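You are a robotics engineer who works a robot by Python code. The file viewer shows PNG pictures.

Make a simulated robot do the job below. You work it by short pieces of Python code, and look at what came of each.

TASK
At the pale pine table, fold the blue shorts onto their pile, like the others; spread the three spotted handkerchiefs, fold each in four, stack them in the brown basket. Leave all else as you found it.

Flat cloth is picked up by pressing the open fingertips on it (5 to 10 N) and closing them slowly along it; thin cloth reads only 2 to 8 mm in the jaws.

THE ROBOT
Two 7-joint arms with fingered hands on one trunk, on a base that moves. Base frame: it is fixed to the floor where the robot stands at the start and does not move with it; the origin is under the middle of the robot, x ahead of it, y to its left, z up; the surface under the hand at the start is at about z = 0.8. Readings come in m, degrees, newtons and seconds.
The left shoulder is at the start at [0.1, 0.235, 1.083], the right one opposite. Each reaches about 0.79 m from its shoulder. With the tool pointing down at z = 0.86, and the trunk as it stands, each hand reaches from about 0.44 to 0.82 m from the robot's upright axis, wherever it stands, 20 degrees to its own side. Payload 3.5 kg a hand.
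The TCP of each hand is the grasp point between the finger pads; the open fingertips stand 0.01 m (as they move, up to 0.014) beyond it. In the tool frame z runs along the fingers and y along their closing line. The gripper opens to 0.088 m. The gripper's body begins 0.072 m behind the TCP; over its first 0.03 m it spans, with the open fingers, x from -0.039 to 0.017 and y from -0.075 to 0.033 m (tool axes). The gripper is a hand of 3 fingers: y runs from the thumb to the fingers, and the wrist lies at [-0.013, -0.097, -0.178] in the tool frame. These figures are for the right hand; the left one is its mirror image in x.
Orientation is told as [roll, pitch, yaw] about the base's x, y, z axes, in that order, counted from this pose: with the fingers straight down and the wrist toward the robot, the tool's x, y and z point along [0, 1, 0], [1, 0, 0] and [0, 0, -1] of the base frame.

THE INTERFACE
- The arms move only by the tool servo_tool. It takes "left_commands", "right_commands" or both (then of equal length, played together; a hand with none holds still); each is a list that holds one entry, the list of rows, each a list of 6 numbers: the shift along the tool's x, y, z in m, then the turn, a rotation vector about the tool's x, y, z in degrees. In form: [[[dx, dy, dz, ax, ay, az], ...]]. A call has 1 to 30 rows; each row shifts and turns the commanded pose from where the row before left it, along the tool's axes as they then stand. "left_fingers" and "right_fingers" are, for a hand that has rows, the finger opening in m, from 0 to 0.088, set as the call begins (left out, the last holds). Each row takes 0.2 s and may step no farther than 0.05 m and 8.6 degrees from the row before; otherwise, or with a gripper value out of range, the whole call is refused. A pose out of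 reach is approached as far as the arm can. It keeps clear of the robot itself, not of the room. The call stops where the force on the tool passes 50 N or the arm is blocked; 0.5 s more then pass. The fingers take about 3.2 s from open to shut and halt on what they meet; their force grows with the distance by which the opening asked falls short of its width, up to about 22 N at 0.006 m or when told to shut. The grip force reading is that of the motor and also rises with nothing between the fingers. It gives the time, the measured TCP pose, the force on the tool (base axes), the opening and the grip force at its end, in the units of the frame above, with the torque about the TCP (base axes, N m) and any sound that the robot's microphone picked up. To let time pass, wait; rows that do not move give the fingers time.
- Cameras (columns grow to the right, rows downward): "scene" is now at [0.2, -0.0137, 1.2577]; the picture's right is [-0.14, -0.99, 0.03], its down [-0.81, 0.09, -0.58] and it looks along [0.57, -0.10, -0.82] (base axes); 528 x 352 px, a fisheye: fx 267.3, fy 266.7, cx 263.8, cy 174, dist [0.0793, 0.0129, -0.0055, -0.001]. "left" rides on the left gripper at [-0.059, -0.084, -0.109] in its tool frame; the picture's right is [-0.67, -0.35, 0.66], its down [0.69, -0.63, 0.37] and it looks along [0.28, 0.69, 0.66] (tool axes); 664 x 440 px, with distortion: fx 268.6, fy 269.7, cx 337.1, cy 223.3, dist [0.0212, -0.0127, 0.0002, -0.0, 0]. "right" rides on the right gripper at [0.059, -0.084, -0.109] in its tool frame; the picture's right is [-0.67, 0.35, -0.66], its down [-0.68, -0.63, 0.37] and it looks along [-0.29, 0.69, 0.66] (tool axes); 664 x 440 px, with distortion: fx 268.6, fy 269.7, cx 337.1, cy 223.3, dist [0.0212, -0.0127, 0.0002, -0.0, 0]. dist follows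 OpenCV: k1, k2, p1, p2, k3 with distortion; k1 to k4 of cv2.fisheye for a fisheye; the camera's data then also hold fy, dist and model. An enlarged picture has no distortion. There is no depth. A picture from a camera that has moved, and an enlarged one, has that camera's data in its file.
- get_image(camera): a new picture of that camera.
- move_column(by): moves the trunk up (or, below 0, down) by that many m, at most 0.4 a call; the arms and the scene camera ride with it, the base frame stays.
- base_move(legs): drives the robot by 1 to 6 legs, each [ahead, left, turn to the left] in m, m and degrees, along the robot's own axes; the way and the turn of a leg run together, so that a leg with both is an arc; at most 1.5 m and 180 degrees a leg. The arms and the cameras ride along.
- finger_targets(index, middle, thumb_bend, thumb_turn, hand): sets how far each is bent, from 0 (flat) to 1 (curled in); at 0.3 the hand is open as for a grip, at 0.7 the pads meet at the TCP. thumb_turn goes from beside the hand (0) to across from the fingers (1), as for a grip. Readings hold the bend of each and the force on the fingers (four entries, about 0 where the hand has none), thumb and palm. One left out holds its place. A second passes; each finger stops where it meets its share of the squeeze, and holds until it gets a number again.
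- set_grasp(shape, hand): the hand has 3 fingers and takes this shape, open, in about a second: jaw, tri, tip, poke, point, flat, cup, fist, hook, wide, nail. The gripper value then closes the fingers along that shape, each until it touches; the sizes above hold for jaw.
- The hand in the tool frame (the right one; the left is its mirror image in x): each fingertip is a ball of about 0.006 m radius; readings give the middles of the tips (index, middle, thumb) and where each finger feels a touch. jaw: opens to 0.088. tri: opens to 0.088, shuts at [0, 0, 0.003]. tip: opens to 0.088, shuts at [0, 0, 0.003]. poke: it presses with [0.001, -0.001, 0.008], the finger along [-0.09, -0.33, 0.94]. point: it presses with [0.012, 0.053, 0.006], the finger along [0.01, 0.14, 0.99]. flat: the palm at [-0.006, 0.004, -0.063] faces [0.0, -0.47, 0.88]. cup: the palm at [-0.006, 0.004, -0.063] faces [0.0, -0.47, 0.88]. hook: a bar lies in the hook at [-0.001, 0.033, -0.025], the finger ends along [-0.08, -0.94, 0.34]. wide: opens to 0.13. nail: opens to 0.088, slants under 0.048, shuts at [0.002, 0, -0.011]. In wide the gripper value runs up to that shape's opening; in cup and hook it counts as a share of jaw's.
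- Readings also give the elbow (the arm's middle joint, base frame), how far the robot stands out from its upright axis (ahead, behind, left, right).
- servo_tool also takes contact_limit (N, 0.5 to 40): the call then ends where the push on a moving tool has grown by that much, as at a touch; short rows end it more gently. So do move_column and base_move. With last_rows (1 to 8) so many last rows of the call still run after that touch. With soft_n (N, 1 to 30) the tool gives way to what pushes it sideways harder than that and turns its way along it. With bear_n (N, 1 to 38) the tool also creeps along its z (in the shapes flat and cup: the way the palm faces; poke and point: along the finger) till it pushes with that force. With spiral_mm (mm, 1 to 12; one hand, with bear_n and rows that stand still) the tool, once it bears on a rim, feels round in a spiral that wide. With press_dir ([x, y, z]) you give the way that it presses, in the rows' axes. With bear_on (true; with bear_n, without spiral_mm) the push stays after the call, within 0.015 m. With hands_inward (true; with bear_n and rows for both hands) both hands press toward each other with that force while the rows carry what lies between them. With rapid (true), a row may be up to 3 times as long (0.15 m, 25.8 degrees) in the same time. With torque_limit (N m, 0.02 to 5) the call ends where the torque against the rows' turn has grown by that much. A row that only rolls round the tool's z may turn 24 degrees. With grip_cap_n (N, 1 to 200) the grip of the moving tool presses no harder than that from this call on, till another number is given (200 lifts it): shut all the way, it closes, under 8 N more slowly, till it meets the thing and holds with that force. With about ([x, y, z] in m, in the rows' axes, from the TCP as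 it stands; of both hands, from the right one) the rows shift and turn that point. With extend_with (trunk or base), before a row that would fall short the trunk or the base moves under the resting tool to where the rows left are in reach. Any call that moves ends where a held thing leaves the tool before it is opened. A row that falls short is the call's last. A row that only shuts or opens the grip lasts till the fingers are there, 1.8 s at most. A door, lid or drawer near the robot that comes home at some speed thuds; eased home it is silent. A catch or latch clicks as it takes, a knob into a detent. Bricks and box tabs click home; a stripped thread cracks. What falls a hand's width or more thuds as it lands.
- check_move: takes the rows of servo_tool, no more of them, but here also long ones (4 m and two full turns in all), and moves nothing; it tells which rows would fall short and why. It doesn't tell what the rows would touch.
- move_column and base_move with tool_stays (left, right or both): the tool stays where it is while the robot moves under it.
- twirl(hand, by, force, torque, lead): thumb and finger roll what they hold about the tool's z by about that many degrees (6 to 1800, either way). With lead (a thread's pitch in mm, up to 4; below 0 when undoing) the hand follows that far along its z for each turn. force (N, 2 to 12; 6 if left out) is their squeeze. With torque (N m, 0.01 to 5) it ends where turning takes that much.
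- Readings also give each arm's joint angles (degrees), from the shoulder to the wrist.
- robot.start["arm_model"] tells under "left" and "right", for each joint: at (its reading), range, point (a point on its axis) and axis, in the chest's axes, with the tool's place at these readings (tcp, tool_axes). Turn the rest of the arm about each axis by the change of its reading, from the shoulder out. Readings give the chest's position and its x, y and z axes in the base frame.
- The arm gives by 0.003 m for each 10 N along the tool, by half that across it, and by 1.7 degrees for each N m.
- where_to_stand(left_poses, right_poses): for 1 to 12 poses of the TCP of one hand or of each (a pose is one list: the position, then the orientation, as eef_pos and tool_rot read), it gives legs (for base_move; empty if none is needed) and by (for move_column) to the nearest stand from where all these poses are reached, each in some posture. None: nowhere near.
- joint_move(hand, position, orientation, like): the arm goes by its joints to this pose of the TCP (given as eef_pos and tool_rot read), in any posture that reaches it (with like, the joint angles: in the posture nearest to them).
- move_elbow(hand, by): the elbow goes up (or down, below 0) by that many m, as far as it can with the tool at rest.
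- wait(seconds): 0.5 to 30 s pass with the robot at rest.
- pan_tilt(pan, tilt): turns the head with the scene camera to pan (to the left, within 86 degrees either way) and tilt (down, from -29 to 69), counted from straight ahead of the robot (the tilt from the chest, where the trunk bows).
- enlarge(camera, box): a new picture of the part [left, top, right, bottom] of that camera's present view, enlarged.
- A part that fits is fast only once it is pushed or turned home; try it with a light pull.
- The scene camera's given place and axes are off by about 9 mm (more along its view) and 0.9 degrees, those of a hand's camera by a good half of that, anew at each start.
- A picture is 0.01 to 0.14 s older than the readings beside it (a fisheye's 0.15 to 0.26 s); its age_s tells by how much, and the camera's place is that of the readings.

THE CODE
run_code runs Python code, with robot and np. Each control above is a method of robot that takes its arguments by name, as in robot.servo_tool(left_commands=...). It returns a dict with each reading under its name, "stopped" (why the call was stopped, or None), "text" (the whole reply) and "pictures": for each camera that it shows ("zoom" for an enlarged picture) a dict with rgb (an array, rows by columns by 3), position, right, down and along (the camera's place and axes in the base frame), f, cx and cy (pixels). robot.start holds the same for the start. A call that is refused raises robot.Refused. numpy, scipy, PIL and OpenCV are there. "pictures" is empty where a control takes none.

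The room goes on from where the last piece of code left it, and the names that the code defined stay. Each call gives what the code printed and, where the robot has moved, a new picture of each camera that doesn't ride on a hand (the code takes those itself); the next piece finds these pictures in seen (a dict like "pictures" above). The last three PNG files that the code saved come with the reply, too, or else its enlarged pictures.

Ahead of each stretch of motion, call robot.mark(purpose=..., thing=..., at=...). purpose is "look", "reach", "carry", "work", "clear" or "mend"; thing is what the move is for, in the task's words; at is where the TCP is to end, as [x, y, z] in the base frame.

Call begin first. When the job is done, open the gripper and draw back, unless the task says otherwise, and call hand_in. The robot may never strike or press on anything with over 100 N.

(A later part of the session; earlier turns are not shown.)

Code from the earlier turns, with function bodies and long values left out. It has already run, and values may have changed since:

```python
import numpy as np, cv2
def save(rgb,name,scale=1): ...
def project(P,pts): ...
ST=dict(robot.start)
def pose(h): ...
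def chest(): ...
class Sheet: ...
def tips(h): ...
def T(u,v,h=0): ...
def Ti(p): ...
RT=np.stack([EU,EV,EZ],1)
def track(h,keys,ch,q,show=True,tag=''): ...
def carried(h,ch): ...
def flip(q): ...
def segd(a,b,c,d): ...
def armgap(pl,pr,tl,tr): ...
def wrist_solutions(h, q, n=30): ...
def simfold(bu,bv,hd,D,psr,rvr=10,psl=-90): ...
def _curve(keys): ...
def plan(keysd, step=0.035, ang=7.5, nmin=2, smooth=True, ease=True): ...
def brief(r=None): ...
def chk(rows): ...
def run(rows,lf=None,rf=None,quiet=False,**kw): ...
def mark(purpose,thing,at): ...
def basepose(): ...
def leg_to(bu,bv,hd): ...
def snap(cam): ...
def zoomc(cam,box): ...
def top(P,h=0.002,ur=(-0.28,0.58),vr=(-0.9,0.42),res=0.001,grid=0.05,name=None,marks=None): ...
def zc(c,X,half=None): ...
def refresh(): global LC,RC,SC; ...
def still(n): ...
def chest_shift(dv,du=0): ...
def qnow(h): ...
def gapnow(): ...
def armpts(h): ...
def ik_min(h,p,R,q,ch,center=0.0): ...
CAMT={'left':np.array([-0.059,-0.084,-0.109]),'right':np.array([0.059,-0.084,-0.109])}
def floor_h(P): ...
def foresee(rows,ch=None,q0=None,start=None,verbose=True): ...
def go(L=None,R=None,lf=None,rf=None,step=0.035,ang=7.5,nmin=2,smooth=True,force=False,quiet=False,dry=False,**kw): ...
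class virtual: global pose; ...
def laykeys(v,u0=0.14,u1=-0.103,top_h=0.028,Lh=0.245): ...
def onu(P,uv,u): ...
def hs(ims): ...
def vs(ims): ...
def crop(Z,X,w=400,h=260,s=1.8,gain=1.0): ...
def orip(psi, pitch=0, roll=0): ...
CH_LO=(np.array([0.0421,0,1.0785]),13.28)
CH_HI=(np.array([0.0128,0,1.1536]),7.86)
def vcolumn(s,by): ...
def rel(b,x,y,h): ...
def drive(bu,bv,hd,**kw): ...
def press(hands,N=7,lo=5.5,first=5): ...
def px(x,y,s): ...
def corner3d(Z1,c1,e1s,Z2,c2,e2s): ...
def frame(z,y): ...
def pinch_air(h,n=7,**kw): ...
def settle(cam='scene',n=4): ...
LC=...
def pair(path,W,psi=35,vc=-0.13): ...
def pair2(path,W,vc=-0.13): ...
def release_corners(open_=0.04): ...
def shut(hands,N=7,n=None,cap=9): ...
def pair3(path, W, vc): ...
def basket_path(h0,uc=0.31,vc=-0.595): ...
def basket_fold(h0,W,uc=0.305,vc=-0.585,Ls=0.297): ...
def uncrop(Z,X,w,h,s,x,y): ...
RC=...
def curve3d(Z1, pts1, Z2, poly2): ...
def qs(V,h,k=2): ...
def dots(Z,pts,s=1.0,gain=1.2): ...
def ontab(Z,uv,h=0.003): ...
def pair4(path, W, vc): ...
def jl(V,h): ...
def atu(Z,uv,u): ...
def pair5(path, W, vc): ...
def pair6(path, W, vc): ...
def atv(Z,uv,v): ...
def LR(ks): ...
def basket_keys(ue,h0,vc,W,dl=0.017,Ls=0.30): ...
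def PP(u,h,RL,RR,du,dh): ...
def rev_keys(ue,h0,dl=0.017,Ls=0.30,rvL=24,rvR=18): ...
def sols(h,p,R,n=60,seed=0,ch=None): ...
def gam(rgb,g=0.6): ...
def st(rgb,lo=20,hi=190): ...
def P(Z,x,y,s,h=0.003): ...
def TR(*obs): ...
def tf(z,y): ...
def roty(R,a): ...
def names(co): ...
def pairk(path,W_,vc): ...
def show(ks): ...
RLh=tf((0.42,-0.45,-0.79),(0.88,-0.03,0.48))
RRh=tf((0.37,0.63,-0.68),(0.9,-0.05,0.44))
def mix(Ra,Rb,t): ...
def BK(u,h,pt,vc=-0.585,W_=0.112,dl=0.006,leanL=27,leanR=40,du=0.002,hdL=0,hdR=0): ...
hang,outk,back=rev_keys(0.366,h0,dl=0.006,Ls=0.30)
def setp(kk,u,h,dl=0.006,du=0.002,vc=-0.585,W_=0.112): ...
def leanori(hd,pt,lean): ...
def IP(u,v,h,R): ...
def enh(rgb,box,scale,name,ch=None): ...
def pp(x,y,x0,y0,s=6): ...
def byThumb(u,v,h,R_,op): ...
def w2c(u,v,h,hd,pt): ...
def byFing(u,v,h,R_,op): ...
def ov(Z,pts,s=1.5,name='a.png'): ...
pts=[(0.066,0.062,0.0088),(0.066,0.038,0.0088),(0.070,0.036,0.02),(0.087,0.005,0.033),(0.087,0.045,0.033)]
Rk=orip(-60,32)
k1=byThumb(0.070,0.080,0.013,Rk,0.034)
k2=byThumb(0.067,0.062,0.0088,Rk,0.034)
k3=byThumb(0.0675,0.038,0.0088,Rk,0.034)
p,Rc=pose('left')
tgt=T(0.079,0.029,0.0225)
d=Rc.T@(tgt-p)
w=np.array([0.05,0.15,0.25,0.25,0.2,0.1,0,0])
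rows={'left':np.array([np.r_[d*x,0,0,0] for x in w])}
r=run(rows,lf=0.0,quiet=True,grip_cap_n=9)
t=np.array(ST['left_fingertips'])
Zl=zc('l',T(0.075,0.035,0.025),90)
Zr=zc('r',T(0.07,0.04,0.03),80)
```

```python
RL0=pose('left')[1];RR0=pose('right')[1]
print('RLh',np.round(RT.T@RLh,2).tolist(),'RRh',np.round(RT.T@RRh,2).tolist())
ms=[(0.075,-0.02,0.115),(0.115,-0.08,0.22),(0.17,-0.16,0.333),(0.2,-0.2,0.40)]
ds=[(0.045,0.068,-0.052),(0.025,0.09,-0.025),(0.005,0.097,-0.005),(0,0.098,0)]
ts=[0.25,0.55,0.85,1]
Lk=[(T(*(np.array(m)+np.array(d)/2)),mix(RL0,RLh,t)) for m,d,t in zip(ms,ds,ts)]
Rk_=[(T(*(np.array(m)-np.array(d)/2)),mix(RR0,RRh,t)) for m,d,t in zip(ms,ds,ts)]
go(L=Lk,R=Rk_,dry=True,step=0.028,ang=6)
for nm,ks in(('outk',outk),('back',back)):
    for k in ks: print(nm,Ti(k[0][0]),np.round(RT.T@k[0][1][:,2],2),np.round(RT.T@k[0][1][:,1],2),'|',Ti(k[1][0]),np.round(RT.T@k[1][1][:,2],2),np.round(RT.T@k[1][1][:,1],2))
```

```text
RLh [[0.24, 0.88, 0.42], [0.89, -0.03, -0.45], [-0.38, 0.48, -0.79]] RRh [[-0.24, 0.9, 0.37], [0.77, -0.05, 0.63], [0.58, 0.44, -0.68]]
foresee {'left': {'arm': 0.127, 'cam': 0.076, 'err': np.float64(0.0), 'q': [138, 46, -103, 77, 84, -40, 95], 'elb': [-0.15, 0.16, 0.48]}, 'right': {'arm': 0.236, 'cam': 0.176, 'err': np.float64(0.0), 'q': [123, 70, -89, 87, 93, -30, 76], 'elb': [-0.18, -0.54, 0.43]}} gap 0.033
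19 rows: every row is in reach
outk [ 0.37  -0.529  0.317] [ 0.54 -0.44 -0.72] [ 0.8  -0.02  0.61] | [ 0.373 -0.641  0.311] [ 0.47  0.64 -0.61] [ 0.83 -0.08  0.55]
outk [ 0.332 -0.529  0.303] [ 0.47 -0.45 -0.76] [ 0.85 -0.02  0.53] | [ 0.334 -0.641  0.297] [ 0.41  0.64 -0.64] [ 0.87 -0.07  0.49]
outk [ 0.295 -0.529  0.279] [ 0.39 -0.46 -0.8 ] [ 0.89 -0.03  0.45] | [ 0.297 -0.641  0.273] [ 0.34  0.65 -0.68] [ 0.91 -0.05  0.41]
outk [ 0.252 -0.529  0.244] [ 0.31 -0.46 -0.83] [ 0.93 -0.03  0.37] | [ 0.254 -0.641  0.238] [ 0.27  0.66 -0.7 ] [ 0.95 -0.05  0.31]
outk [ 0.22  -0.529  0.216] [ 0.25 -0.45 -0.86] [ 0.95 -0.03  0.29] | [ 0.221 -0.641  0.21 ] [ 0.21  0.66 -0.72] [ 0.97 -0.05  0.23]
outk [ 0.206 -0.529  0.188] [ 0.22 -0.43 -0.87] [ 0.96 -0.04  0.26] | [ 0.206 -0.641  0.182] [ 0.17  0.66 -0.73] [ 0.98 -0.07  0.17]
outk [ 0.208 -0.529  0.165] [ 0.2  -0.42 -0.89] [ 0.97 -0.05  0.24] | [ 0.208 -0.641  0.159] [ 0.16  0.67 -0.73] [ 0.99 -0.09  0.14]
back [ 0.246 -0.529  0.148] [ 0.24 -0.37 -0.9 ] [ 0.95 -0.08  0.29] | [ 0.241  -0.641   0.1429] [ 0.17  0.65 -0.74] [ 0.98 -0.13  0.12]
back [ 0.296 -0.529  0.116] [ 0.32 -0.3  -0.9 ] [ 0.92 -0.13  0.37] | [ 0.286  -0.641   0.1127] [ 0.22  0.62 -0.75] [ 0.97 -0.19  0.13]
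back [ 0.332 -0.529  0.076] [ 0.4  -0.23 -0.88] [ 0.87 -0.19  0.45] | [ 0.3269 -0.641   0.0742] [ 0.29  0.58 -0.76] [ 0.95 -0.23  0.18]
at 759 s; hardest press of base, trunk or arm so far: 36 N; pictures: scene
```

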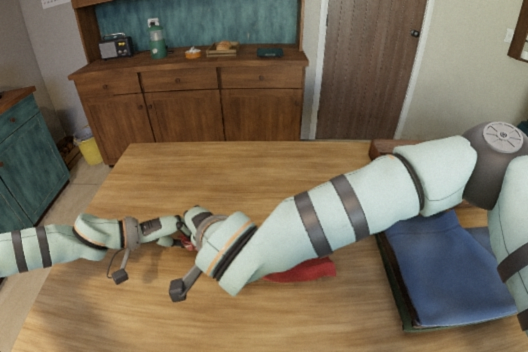

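```python
mark('carry','red handkerchief',Rk_[-1][0])
r=go(L=Lk,R=Rk_,step=0.028,ang=6)
for h in('left','right'):
    t=np.array(ST[h+'_fingertips']);print(h,np.linalg.norm(t[:2]-t[2],axis=1))
refresh()
Zs=zc('s',T(0.2,-0.2,0.27),120)
save(LC['rgb'],'l.png',1.5); save(RC['rgb'],'r.png',1.5); save(Zs['rgb'],'s.png',1.5)
```

```text
l uvh [ 0.2009 -0.1525  0.3986] rpy [-25.5 -28.8  -2.1] F [0.8, 1.7, -0.9] open 0.0 grip 9.3 ff [0.0, 0.0, 0.0, 0.0, 0.0, 0.0] q [ 137   47 -100   78   83  -42   96]
r uvh [ 0.2003 -0.2487  0.4008] rpy [ 40.4 -26.3  -3.3] F [2.1, 1.9, -0.5] open 0.0 grip 9.2 ff [0.0, 0.1, 0.1, 0.0, 0.0, 0.0] q [124  70 -88  88  92 -32  78]
t 764.0 base [0.0849, -0.1345, -7.1] chest [0.1326, -0.1411, 1.0774]
   left joints allow a turn about the tool's z of : [20.0, -80.0]
   right joints allow a turn about the tool's z of : [100.0, -10.0]
   hardest press of base, trunk or arm so far : 36 N
   stops so far : 2
left [0.0119 0.0131]
right [0.0152 0.0157]
at 765 s; hardest press of base, trunk or arm so far: 36 N; pictures: scene, l.png, r.png, s.png
```

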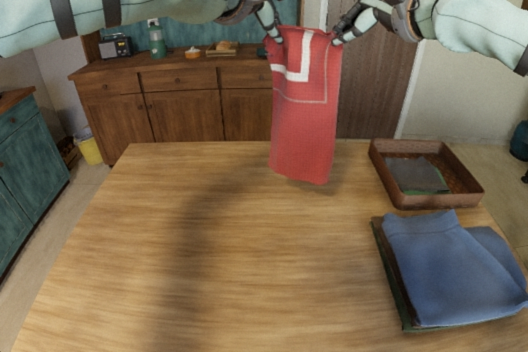

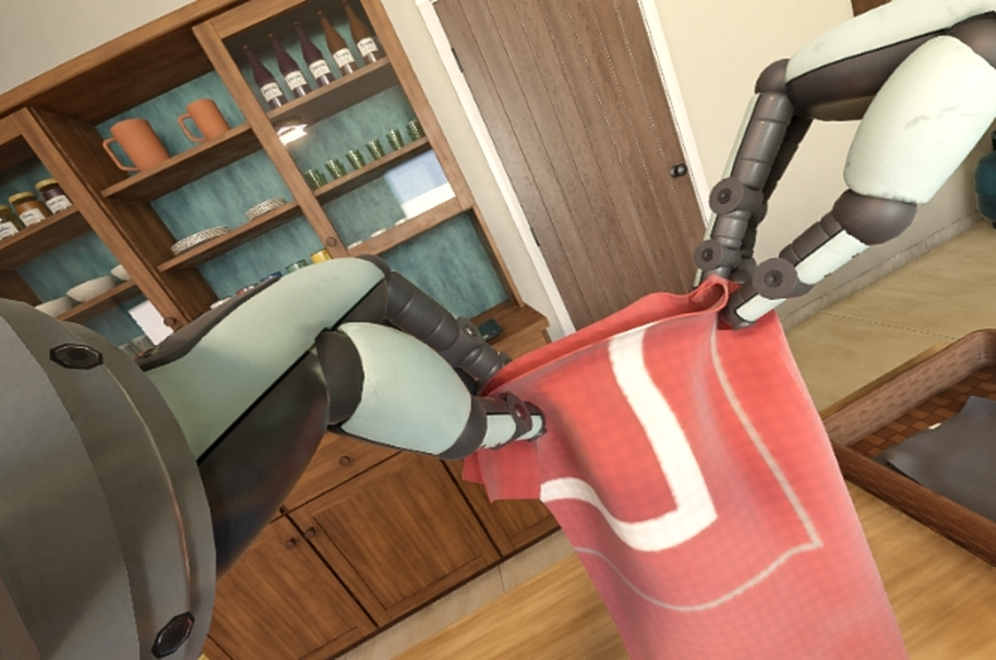

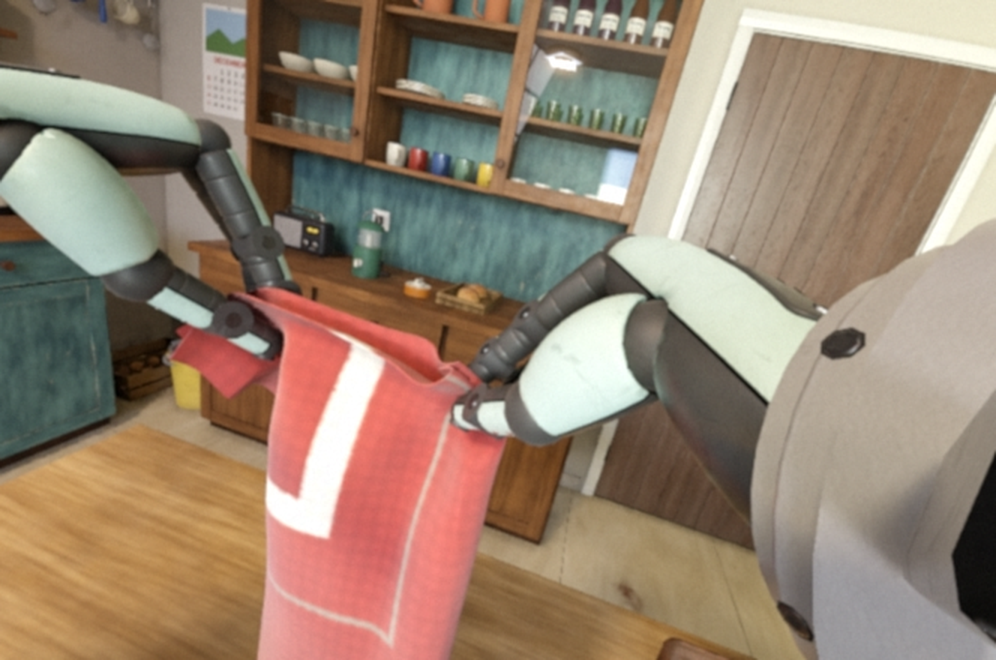

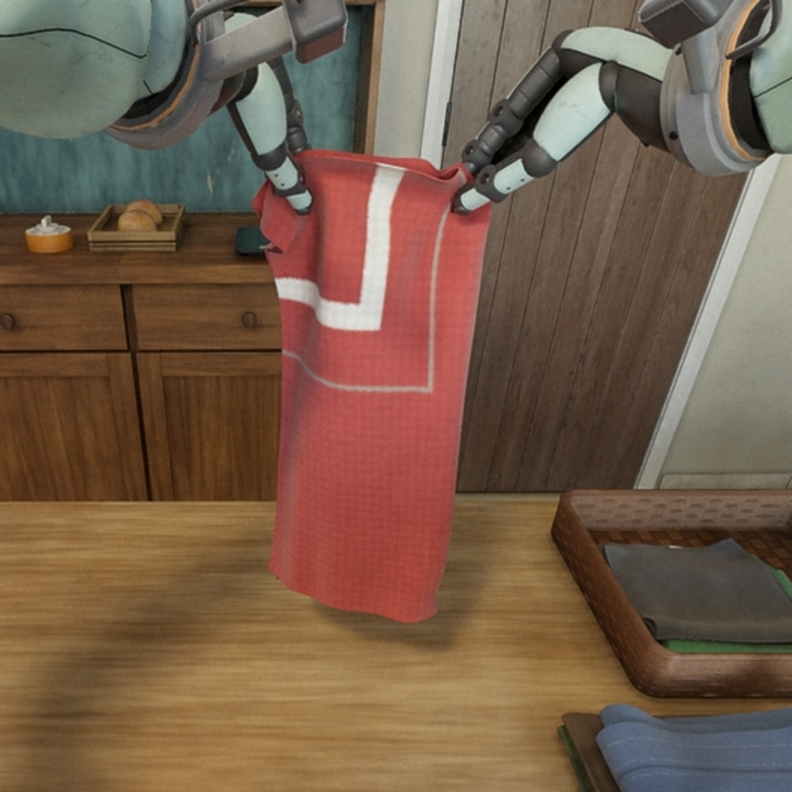

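```python
Zs=zc('s',T(0.2,-0.19,0.15),60);Zs2=zc('s',T(0.2,-0.19,0.35),60);Zr=zc('r',T(0.2,-0.14,0.36),100)
save(Zs['rgb'],'s.png',1.5); save(Zs2['rgb'],'s2.png',1.5); save(Zr['rgb'],'r.png',1.5)
```

```text
at 765 s; hardest press of base, trunk or arm so far: 36 N; pictures: s.png, s2.png, r.png
```

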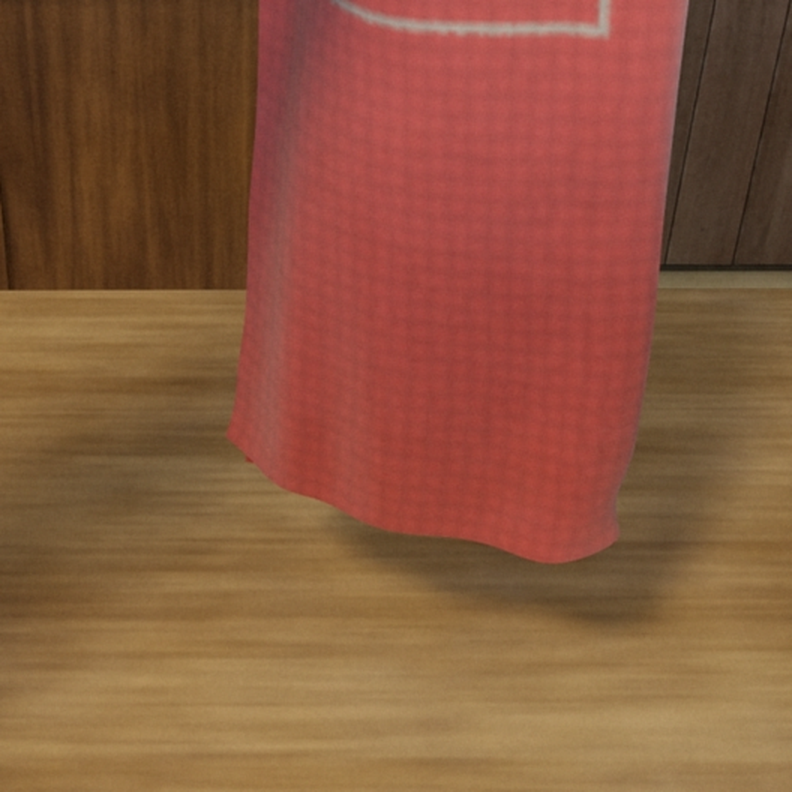

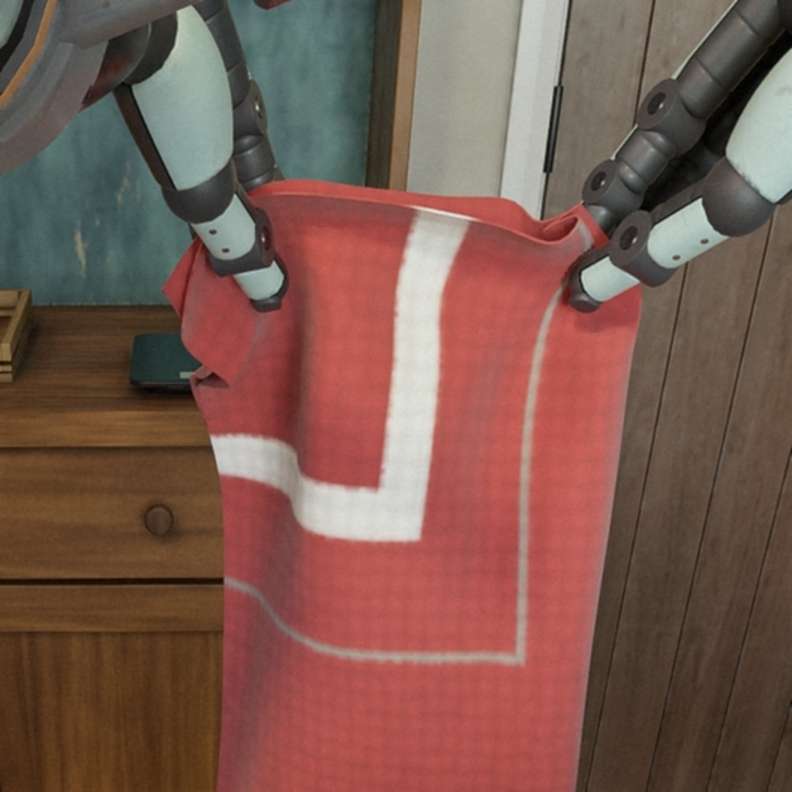

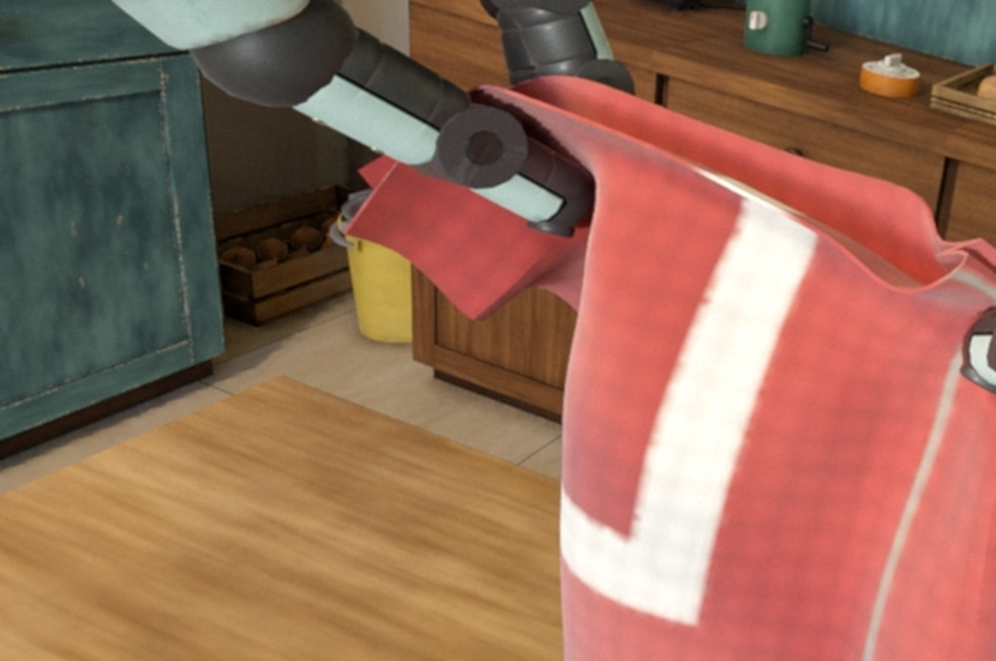

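```python
for u in (0.19,0.2,0.22,0.24):
    print(u,[np.round(atu(Zs,px(x,y,1.5),u),3).tolist() for x,y in ((229,436),(400,532),(550,562),(619,540))])
Zb=zc('s',T(0.31,-0.59,0.015),45)
save(Zb['rgb'],'b.png',1.7)
top(Zb,0.016,(0.15,0.48),(-0.76,-0.43),0.0005,name='t.png')
```

```text
0.19 [[0.19, -0.137, 0.144], [0.19, -0.197, 0.102], [0.19, -0.251, 0.088], [0.19, -0.273, 0.098]]
0.2 [[0.2, -0.137, 0.137], [0.2, -0.198, 0.094], [0.2, -0.253, 0.08], [0.2, -0.276, 0.09]]
0.22 [[0.22, -0.137, 0.122], [0.22, -0.201, 0.077], [0.22, -0.258, 0.062], [0.22, -0.283, 0.073]]
0.24 [[0.24, -0.138, 0.107], [0.24, -0.204, 0.06], [0.24, -0.264, 0.045], [0.24, -0.289, 0.056]]
at 765 s; hardest press of base, trunk or arm so far: 36 N; pictures: b.png, t.png
```

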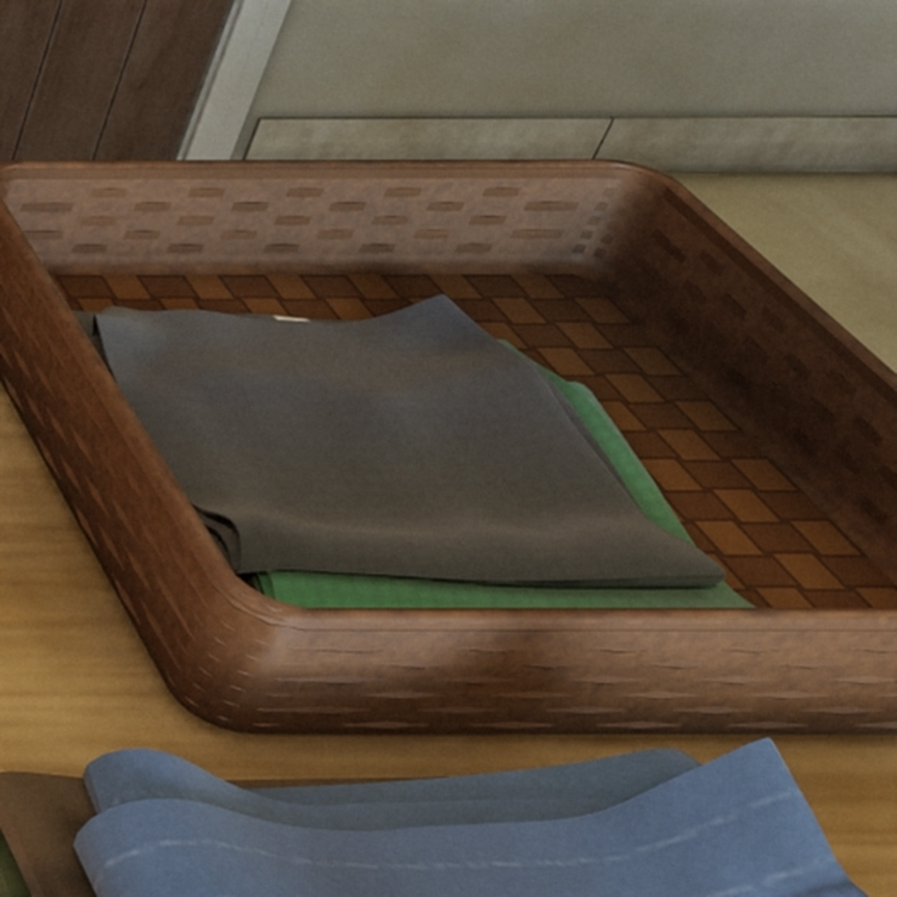

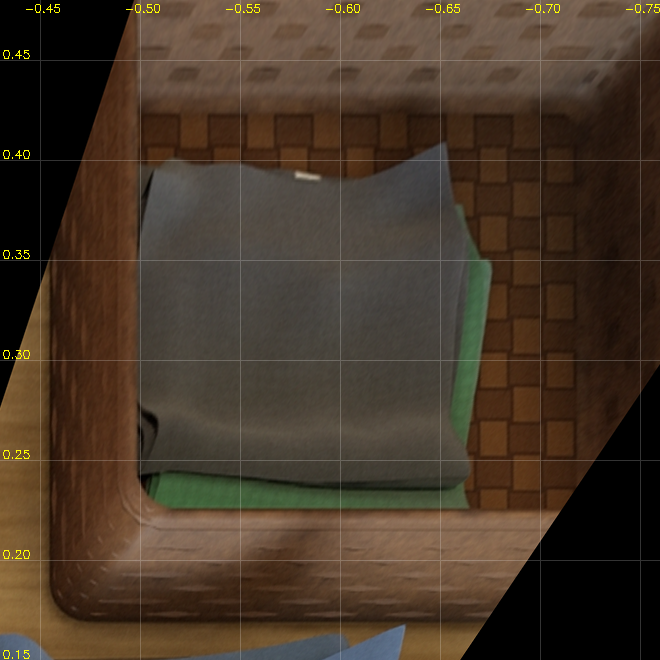

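```python
VC=-0.589;WR=0.101
kf=BK(0.372,0.352,47,vc=VC,W_=WR,dl=0.0,leanL=26,leanR=37,du=0.004)
mark('carry','red handkerchief',kf[1][0])
drive(-0.465,-0.515,-0.5)
brief()
km=BK(0.30,0.388,38,vc=VC,W_=WR,dl=0.0,leanL=26,leanR=38,du=0.002)
print(go(**LR([km,kf]),dry=True,step=0.022,ang=5))
```

```text
base (array([-0.4598, -0.5132]), np.float64(-0.4499999999999993)) stopped: None []
l uvh [ 0.2228 -0.546   0.399 ] rpy [-25.5 -28.8  -2.7] F [0.1, 1.2, 0.4] open 0.0 grip 9.2 ff [0.0, 0.0, 0.1, 0.0, 0.0, 0.0] q [ 137   47 -100   79   83  -42   96]
r uvh [ 0.2217 -0.6419  0.4009] rpy [ 40.5 -26.3  -3.9] F [0.3, 3.3, 0.4] open 0.0 grip 8.7 ff [0.1, 0.1, 0.1, 0.1, 0.0, 0.1] q [124  70 -88  88  92 -32  78]
t 767.7 base [0.0645, -0.5187, -7.6] chest [0.1067, -0.5274, 1.0774]
foresee {'left': {'arm': 0.31, 'cam': 0.305, 'err': np.float64(0.0), 'q': [119, 24, -101, 32, 54, -13, 91], 'elb': [-0.06, -0.32, 0.37]}, 'right': {'arm': 0.292, 'cam': 0.304, 'err': np.float64(0.0), 'q': [100, 37, -49, 35, 118, -22, -10], 'elb': [-0.06, -0.81, 0.31]}} gap 0.060
10 rows: every row is in reach
True
at 768 s; hardest press of base, trunk or arm so far: 36 N; pictures: scene
```

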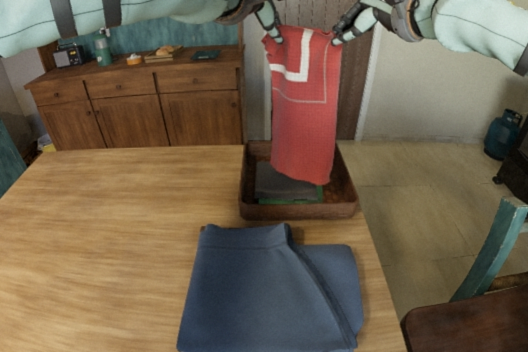

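```python
r=go(**LR([km,kf]),step=0.02,ang=5,quiet=True)
brief()
for h in('left','right'):
    t=np.array(ST[h+'_fingertips']);print(h,np.linalg.norm(t[:2]-t[2],axis=1))
refresh()
Zs=zc('s',T(0.37,-0.59,0.07),50);Zs2=zc('s',T(0.37,-0.59,0.2),90)
save(Zs['rgb'],'s.png',1.7); save(Zs2['rgb'],'s2.png',1.5); save(LC['rgb'],'l.png',1.5)
```

```text
l uvh [ 0.3754 -0.5377  0.353 ] rpy [-26.  -47.1  -0. ] F [1.2, 0.4, 0.7] open 0.0 grip 9.2 ff [0.0, 0.0, 0.0, 0.1, 0.1, 0.1] q [120  25 -99  33  53 -14  91]
r uvh [ 0.3788 -0.6371  0.3514] rpy [ 37.3 -46.9  -0.1] F [0.5, 2.9, 2.0] open 0.0 grip 9.3 ff [0.0, 0.0, 0.1, 0.0, 0.0, 0.0] q [100  38 -50  37 116 -21  -6]
t 772.2 base [0.0645, -0.5186, -7.6] chest [0.1091, -0.5261, 1.0747]
left [0.0119 0.0131]
right [0.0129 0.0142]
at 773 s; hardest press of base, trunk or arm so far: 36 N; pictures: scene, s.png, s2.png, l.png
```

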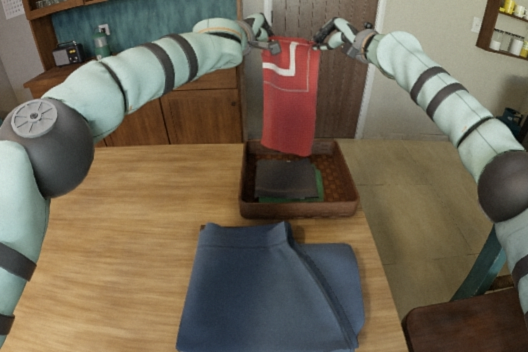

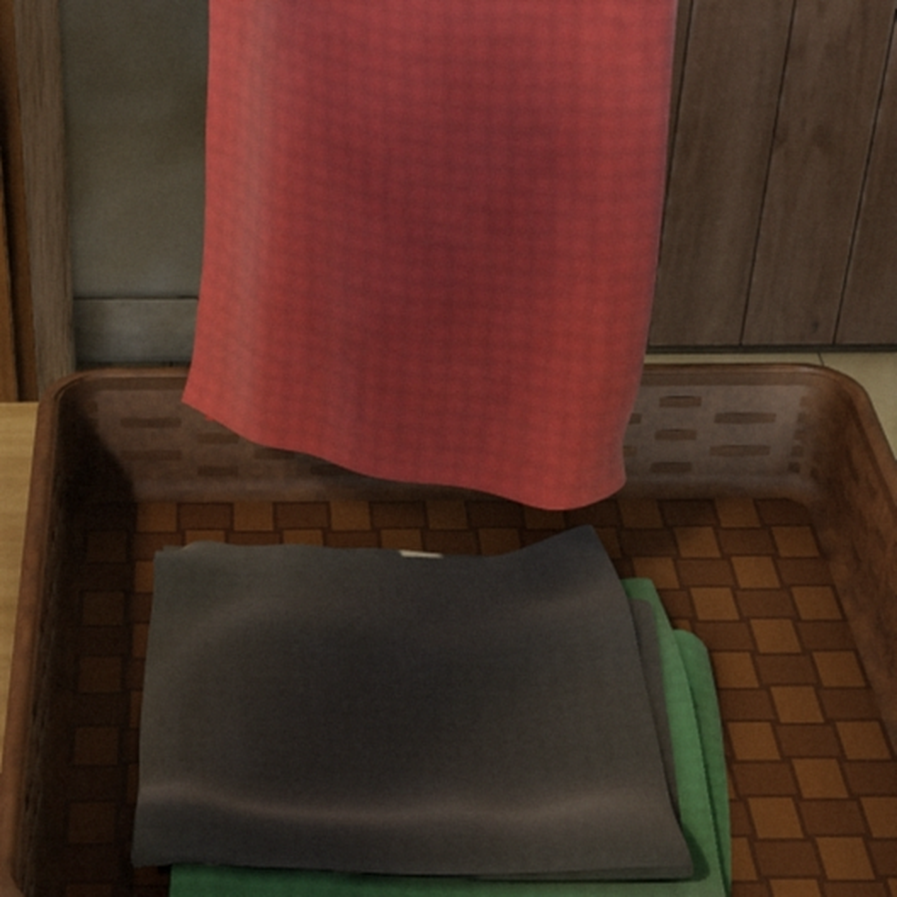

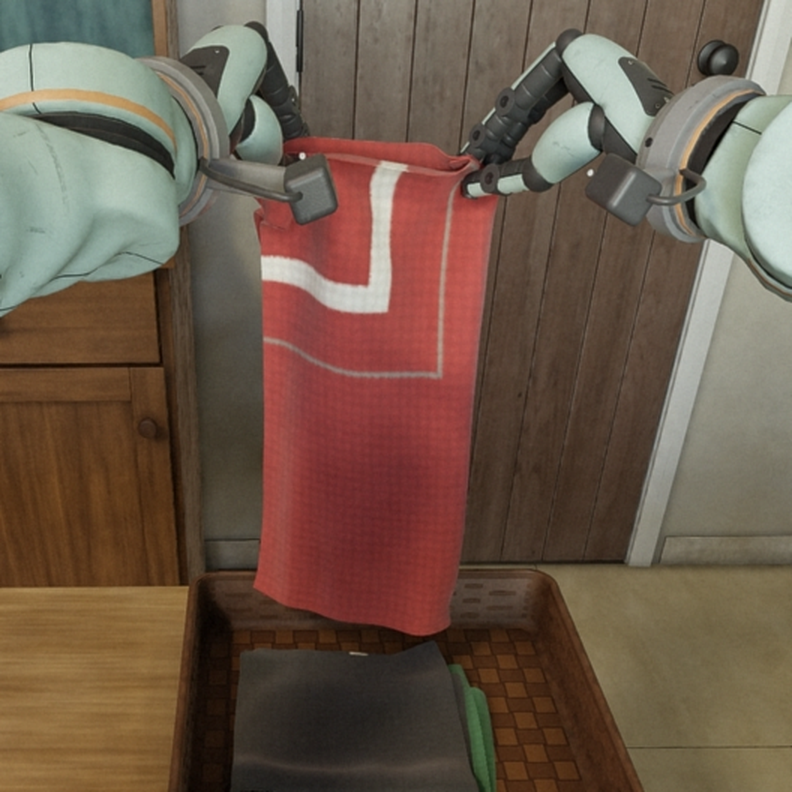

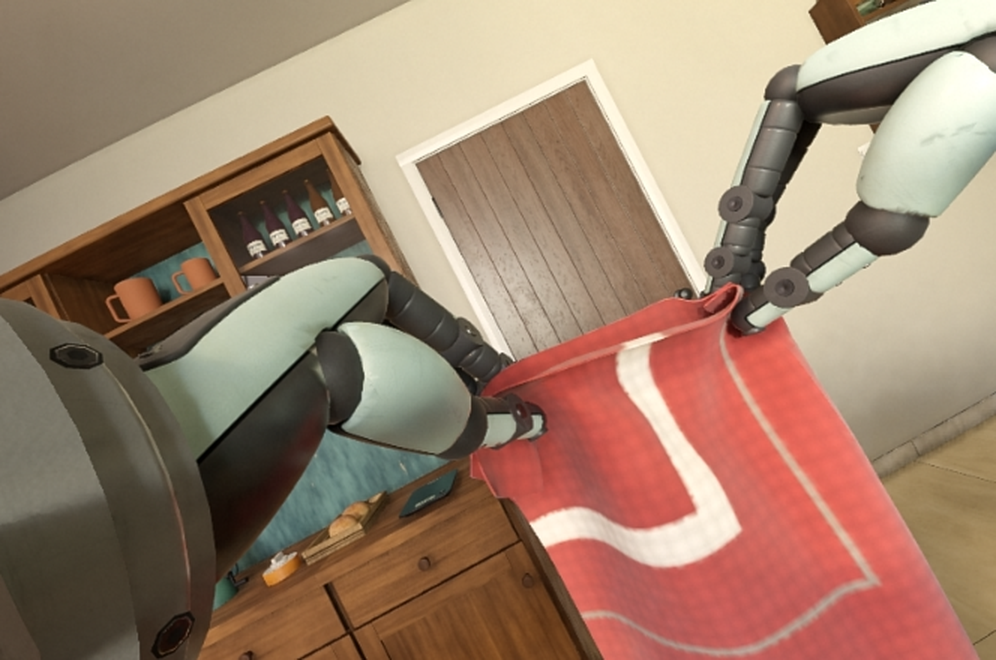

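```python
for c,P_ in(('l',LC),('r',RC)):
    print(c,Ti(P_['position']),np.round(project(P_,np.array([T(0.41,-0.52,0.06),T(0.38,-0.66,0.05)]))))
for u in (0.36,0.38,0.40,0.42,0.44):
    print(u,[np.round(atu(Zs,px(x,y,1.7),u),3).tolist() for x,y in ((183,402),(400,480),(555,510),(625,484))])
save(RC['rgb'],'r.png',1.5)
top(Zs,0.016,(0.2,0.48),(-0.76,-0.43),0.0005,name='t.png')
```

```text
l [ 0.2205 -0.5428  0.3775] [[503. 638.]
 [725. 603.]]
r [ 0.2262 -0.6633  0.3702] [[ 62. 569.]
 [184. 778.]]
0.36 [[0.36, -0.511, 0.097], [0.36, -0.578, 0.068], [0.36, -0.627, 0.056], [0.36, -0.648, 0.066]]
0.38 [[0.38, -0.511, 0.084], [0.38, -0.58, 0.054], [0.38, -0.631, 0.042], [0.38, -0.653, 0.052]]
0.4 [[0.4, -0.51, 0.071], [0.4, -0.582, 0.04], [0.4, -0.635, 0.028], [0.4, -0.657, 0.038]]
0.42 [[0.42, -0.51, 0.059], [0.42, -0.584, 0.026], [0.42, -0.638, 0.013], [0.42, -0.661, 0.024]]
0.44 [[0.44, -0.51, 0.046], [0.44, -0.586, 0.013], [0.44, -0.642, -0.001], [0.44, -0.666, 0.01]]
at 773 s; hardest press of base, trunk or arm so far: 36 N; pictures: r.png, t.png
```

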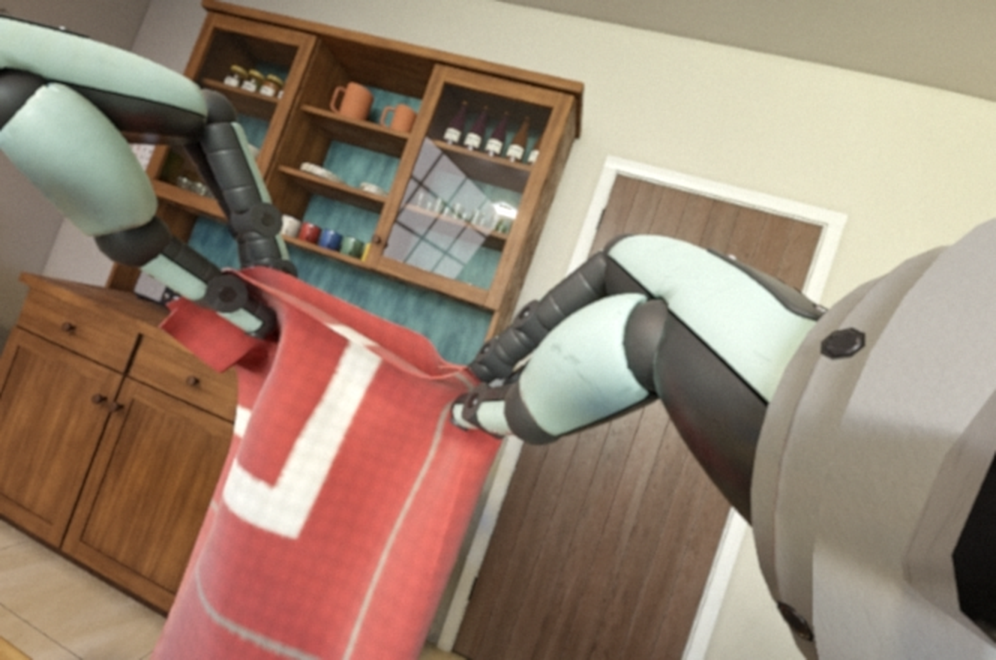

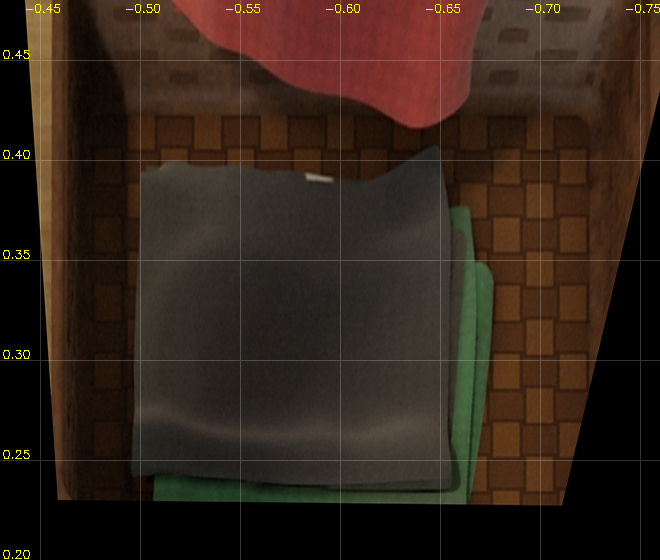

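```python
print(CH_LO,CH_HI)
print([m for m in dir(virtual) if not m.startswith('__')])
print(chest())
```

```text
(array([0.0421, 0.    , 1.0785]), 13.28) (array([0.0128, 0.    , 1.1536]), 7.86)
['base', 'column', 'go']
(array([ 0.1091, -0.5261,  1.0747]), array([[ 0.9629,  0.1338,  0.2345],
       [-0.1298,  0.991 , -0.0322],
       [-0.2367,  0.0005,  0.9716]]))
at 773 s; hardest press of base, trunk or arm so far: 36 N; pictures: none, as the robot has not moved
```

```python
def reach_ok(h,key):
    rows=plan({h:[key]},step=0.2,ang=30,nmin=3,ease=False)
    return chk(rows)
for pt in (20,28,36,44):
    for leanL,leanR in ((15,35),(26,37)):
        res=[]
        for hi,h in enumerate(('left','right')):
            best=None
            for u in (0.33,0.34,0.35,0.36,0.37,0.38,0.39):
                k=BK(u,0.036,pt,vc=VC,W_=WR,dl=0,leanL=leanL,leanR=leanR,du=0)[hi]
                ok,t=reach_ok(h,k)
                if ok: best=u
                else: break
            k=BK(best or 0.33,0.036,pt,vc=VC,W_=WR,dl=0,leanL=leanL,leanR=leanR,du=0)[hi]
            res.append((best,np.round(Ti(k[0]+k[1]@CAMT[h]),3).tolist()))
        print(pt,leanL,leanR,res)
print(t)
print([ (k,ST[k]) for k in ST if 'stand' in k or 'ahead' in k])
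```

```text
20 15 35 [(0.34, [0.22, -0.567, 0.121]), (0.35, [0.229, -0.654, 0.123])]
20 26 37 [(0.34, [0.219, -0.544, 0.124]), (0.35, [0.229, -0.658, 0.122])]
28 15 35 [(0.35, [0.219, -0.567, 0.103]), (0.36, [0.228, -0.654, 0.105])]
28 26 37 [(0.35, [0.218, -0.544, 0.106]), (0.35, [0.218, -0.658, 0.105])]
36 15 35 [(0.35, [0.211, -0.567, 0.084]), (0.36, [0.22, -0.654, 0.086])]
36 26 37 [(0.35, [0.209, -0.544, 0.087]), (0.35, [0.21, -0.658, 0.086])]
44 15 35 [(0.35, [0.206, -0.567, 0.064]), (0.36, [0.214, -0.654, 0.066])]
44 26 37 [(0.35, [0.204, -0.544, 0.067]), (0.35, [0.204, -0.658, 0.066])]
right hand would fall short: row 3 (row 3: the arm is stretched; short by 0.012 m and 0.0 degrees; the last pose is in reach with the trunk moved by -0.1 m; with extend_with the robot looks for a place from which the rows are in reach)
[('stands out', [0.86, 0.25, 0.3, 0.36])]
at 773 s; hardest press of base, trunk or arm so far: 36 N; pictures: scene
```

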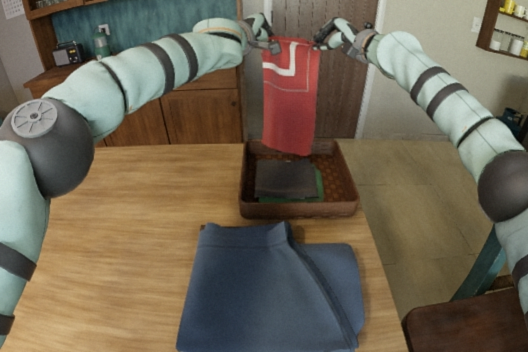

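```python
VC=-0.590
kw=dict(dl=-0.006,du=0.002,vc=VC,W_=WR)
k0=BK(0.372,0.316,45,vc=VC,W_=WR,dl=-0.006,leanL=26,leanR=38,du=0.003)
ks=[k0,setp(outk[1],0.343,0.292,**kw),setp(outk[2],0.302,0.258,**kw),setp(outk[3],0.265,0.224,**kw)]
go(**LR(ks),dry=True,step=0.016,ang=5)
mark('work','red handkerchief',ks[-1][1][0])
r=go(**LR(ks),step=0.016,ang=5,quiet=True)
brief()
refresh()
Zs=zc('s',T(0.33,-0.59,0.06),55)
save(Zs['rgb'],'s.png',1.7); save(LC['rgb'],'l.png',1.5); save(RC['rgb'],'r.png',1.5)
```

```text
foresee {'left': {'arm': 0.261, 'cam': 0.238, 'err': np.float64(0.0), 'q': [121, 40, -104, 74, 65, -31, 106], 'elb': [-0.07, -0.24, 0.39]}, 'right': {'arm': 0.247, 'cam': 0.248, 'err': np.float64(0.0), 'q': [105, 62, -89, 80, 89, -18, 69], 'elb': [-0.11, -0.91, 0.35]}} gap 0.064
18 rows: every row is in reach
l uvh [ 0.2623 -0.5394  0.2229] rpy [-26.9 -21.7  -1.7] F [2.1, -0.6, 1.4] open 0.0 grip 9.8 ff [0.0, 0.1, 0.0, 0.0, 0.1, 0.1] q [ 121   41 -104   76   62  -32  109]
r uvh [ 0.2661 -0.6418  0.2305] rpy [ 42.1 -18.6  -3.2] F [2.9, 2.9, 0.9] open 0.0 grip 8.7 ff [0.1, 0.0, 0.0, 0.1, 0.0, 0.0] q [110  62 -96  81  85 -14  75]
t 777.3 base [0.0645, -0.5186, -7.6] chest [0.1079, -0.5262, 1.0761]
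at 777 s; hardest press of base, trunk or arm so far: 36 N; pictures: scene, s.png, l.png, r.png
```

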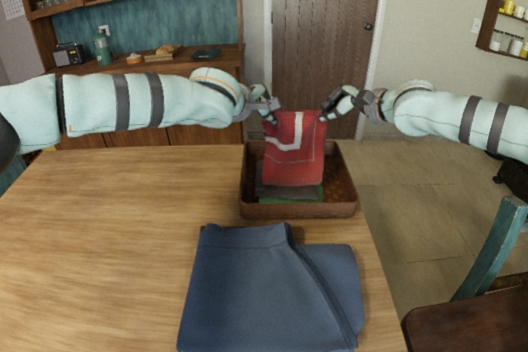

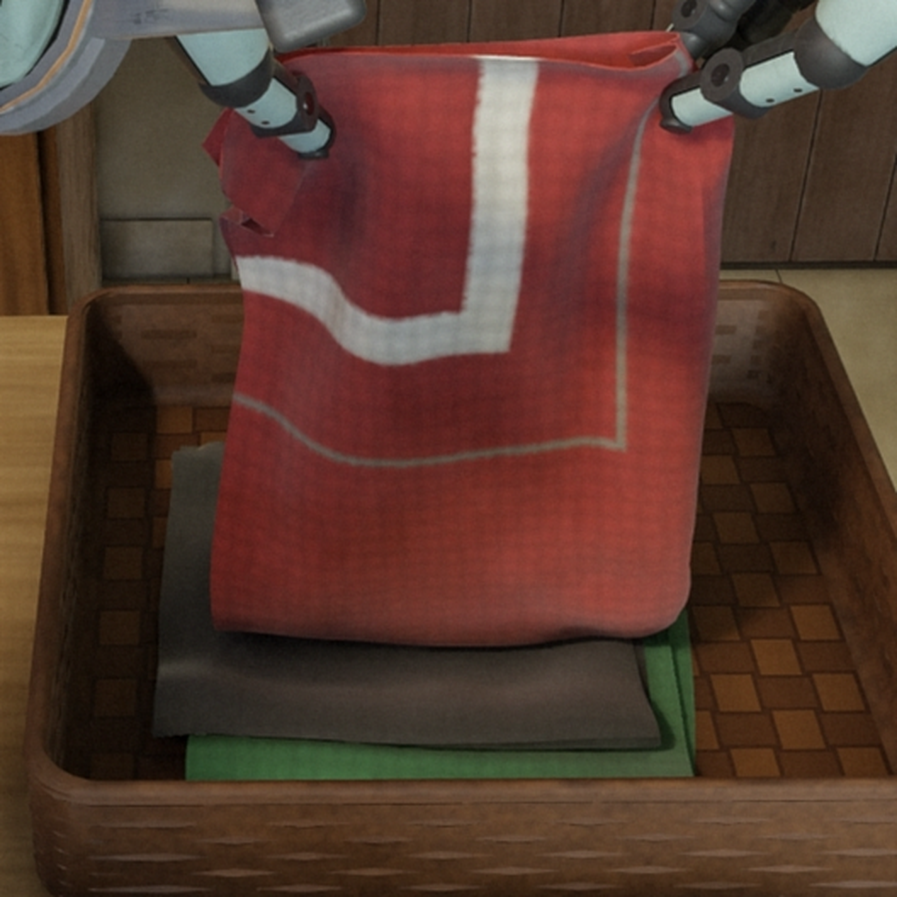

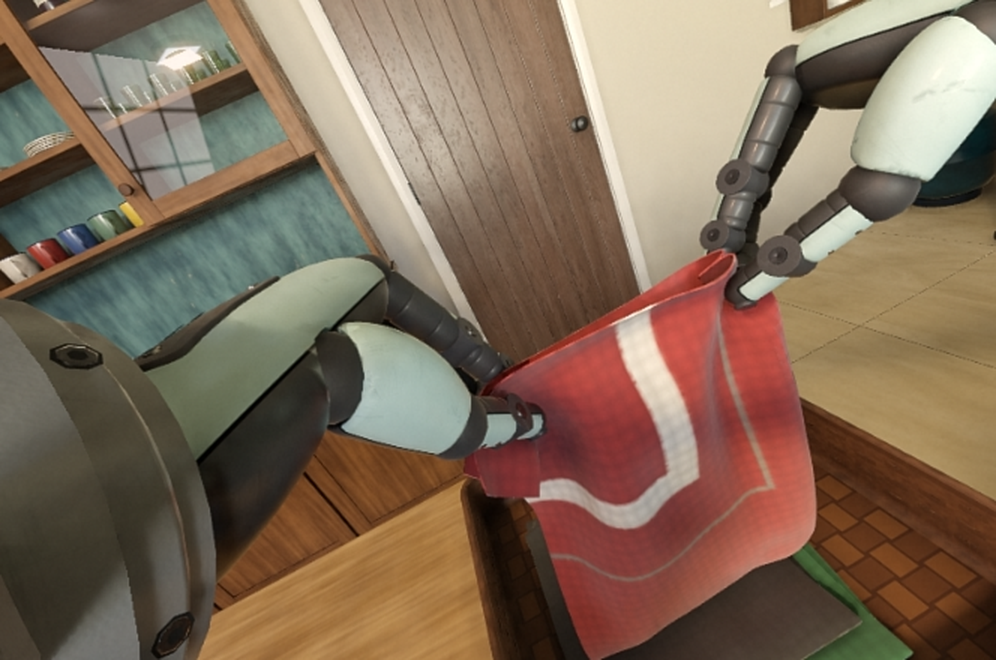

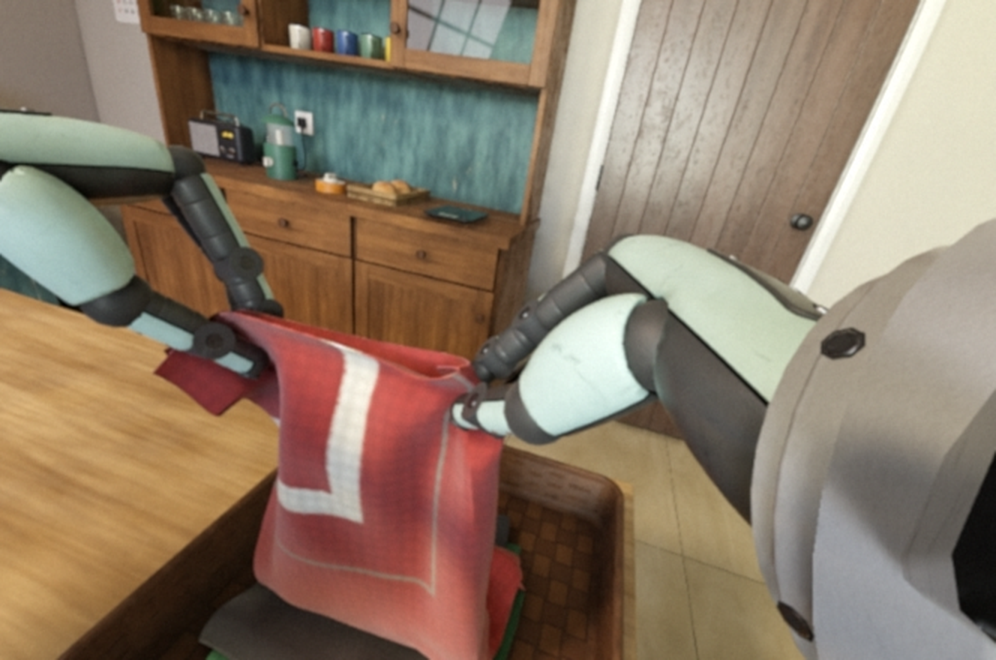

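```python
Zr=zc('r',T(0.35,-0.66,0.02),60)
save(Zr['rgb'],'r.png',1.5)
top(Zr,0.018,(0.22,0.46),(-0.74,-0.58),0.0004,name='t.png')
for h in (0.02,0.03,0.04):
    print(h,[P(Zs,x,y,1.7,h).tolist() for x,y in ((216,628),(450,645),(670,630))])
```

```text
0.02 [[0.2891, -0.5159, 0.02], [0.2797, -0.5927, 0.02], [0.2862, -0.666, 0.02]]
0.03 [[0.2776, -0.516, 0.03], [0.2684, -0.5911, 0.03], [0.2749, -0.6628, 0.03]]
0.04 [[0.2662, -0.5161, 0.04], [0.2572, -0.5895, 0.04], [0.2635, -0.6596, 0.04]]
at 777 s; hardest press of base, trunk or arm so far: 36 N; pictures: r.png, t.png
```

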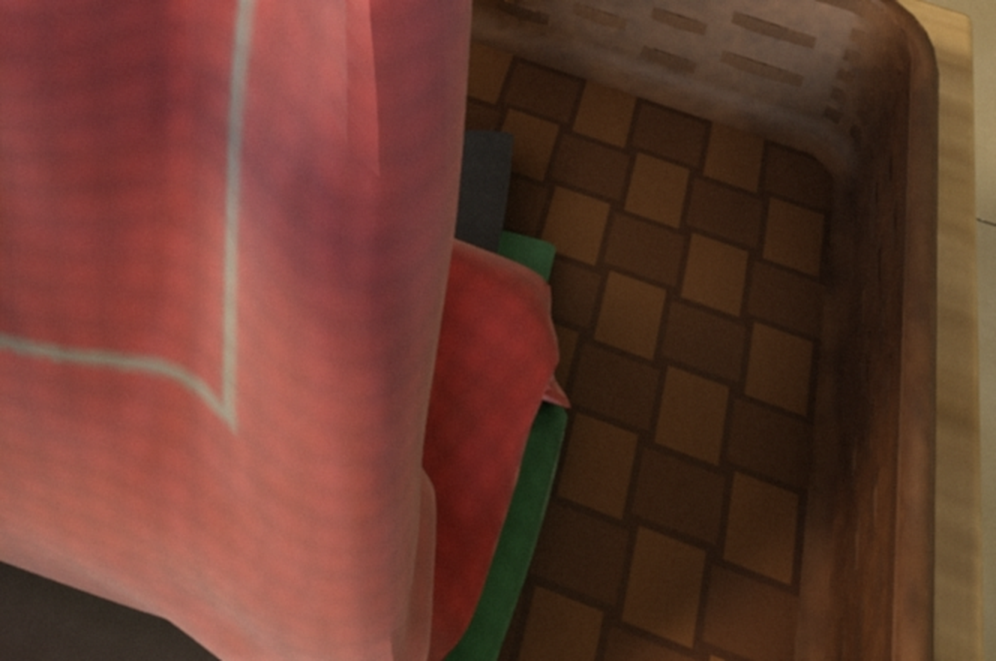

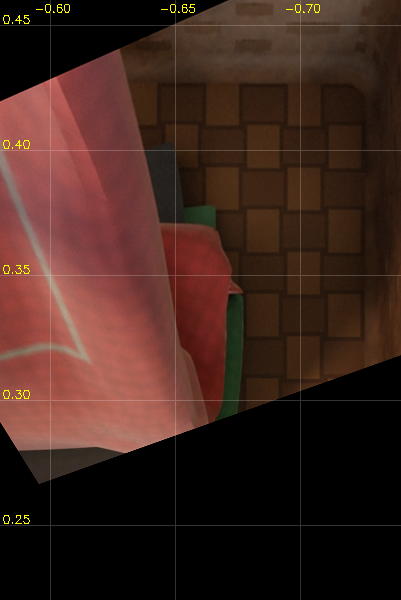

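```python
Zr2=zc('r',T(0.355,-0.665,0.02),22)
save(st(Zr2['rgb'],5,150),'r.png',1.5)
Zl=zc('l',T(0.33,-0.52,0.02),60)
save(st(Zl['rgb'],5,190),'l.png',1.5)
Zs3=zc('s',T(0.3,-0.52,0.03),22)
save(st(Zs3['rgb'],5,170),'s.png',1.5)
```

```text
at 777 s; hardest press of base, trunk or arm so far: 36 N; pictures: r.png, l.png, s.png
```

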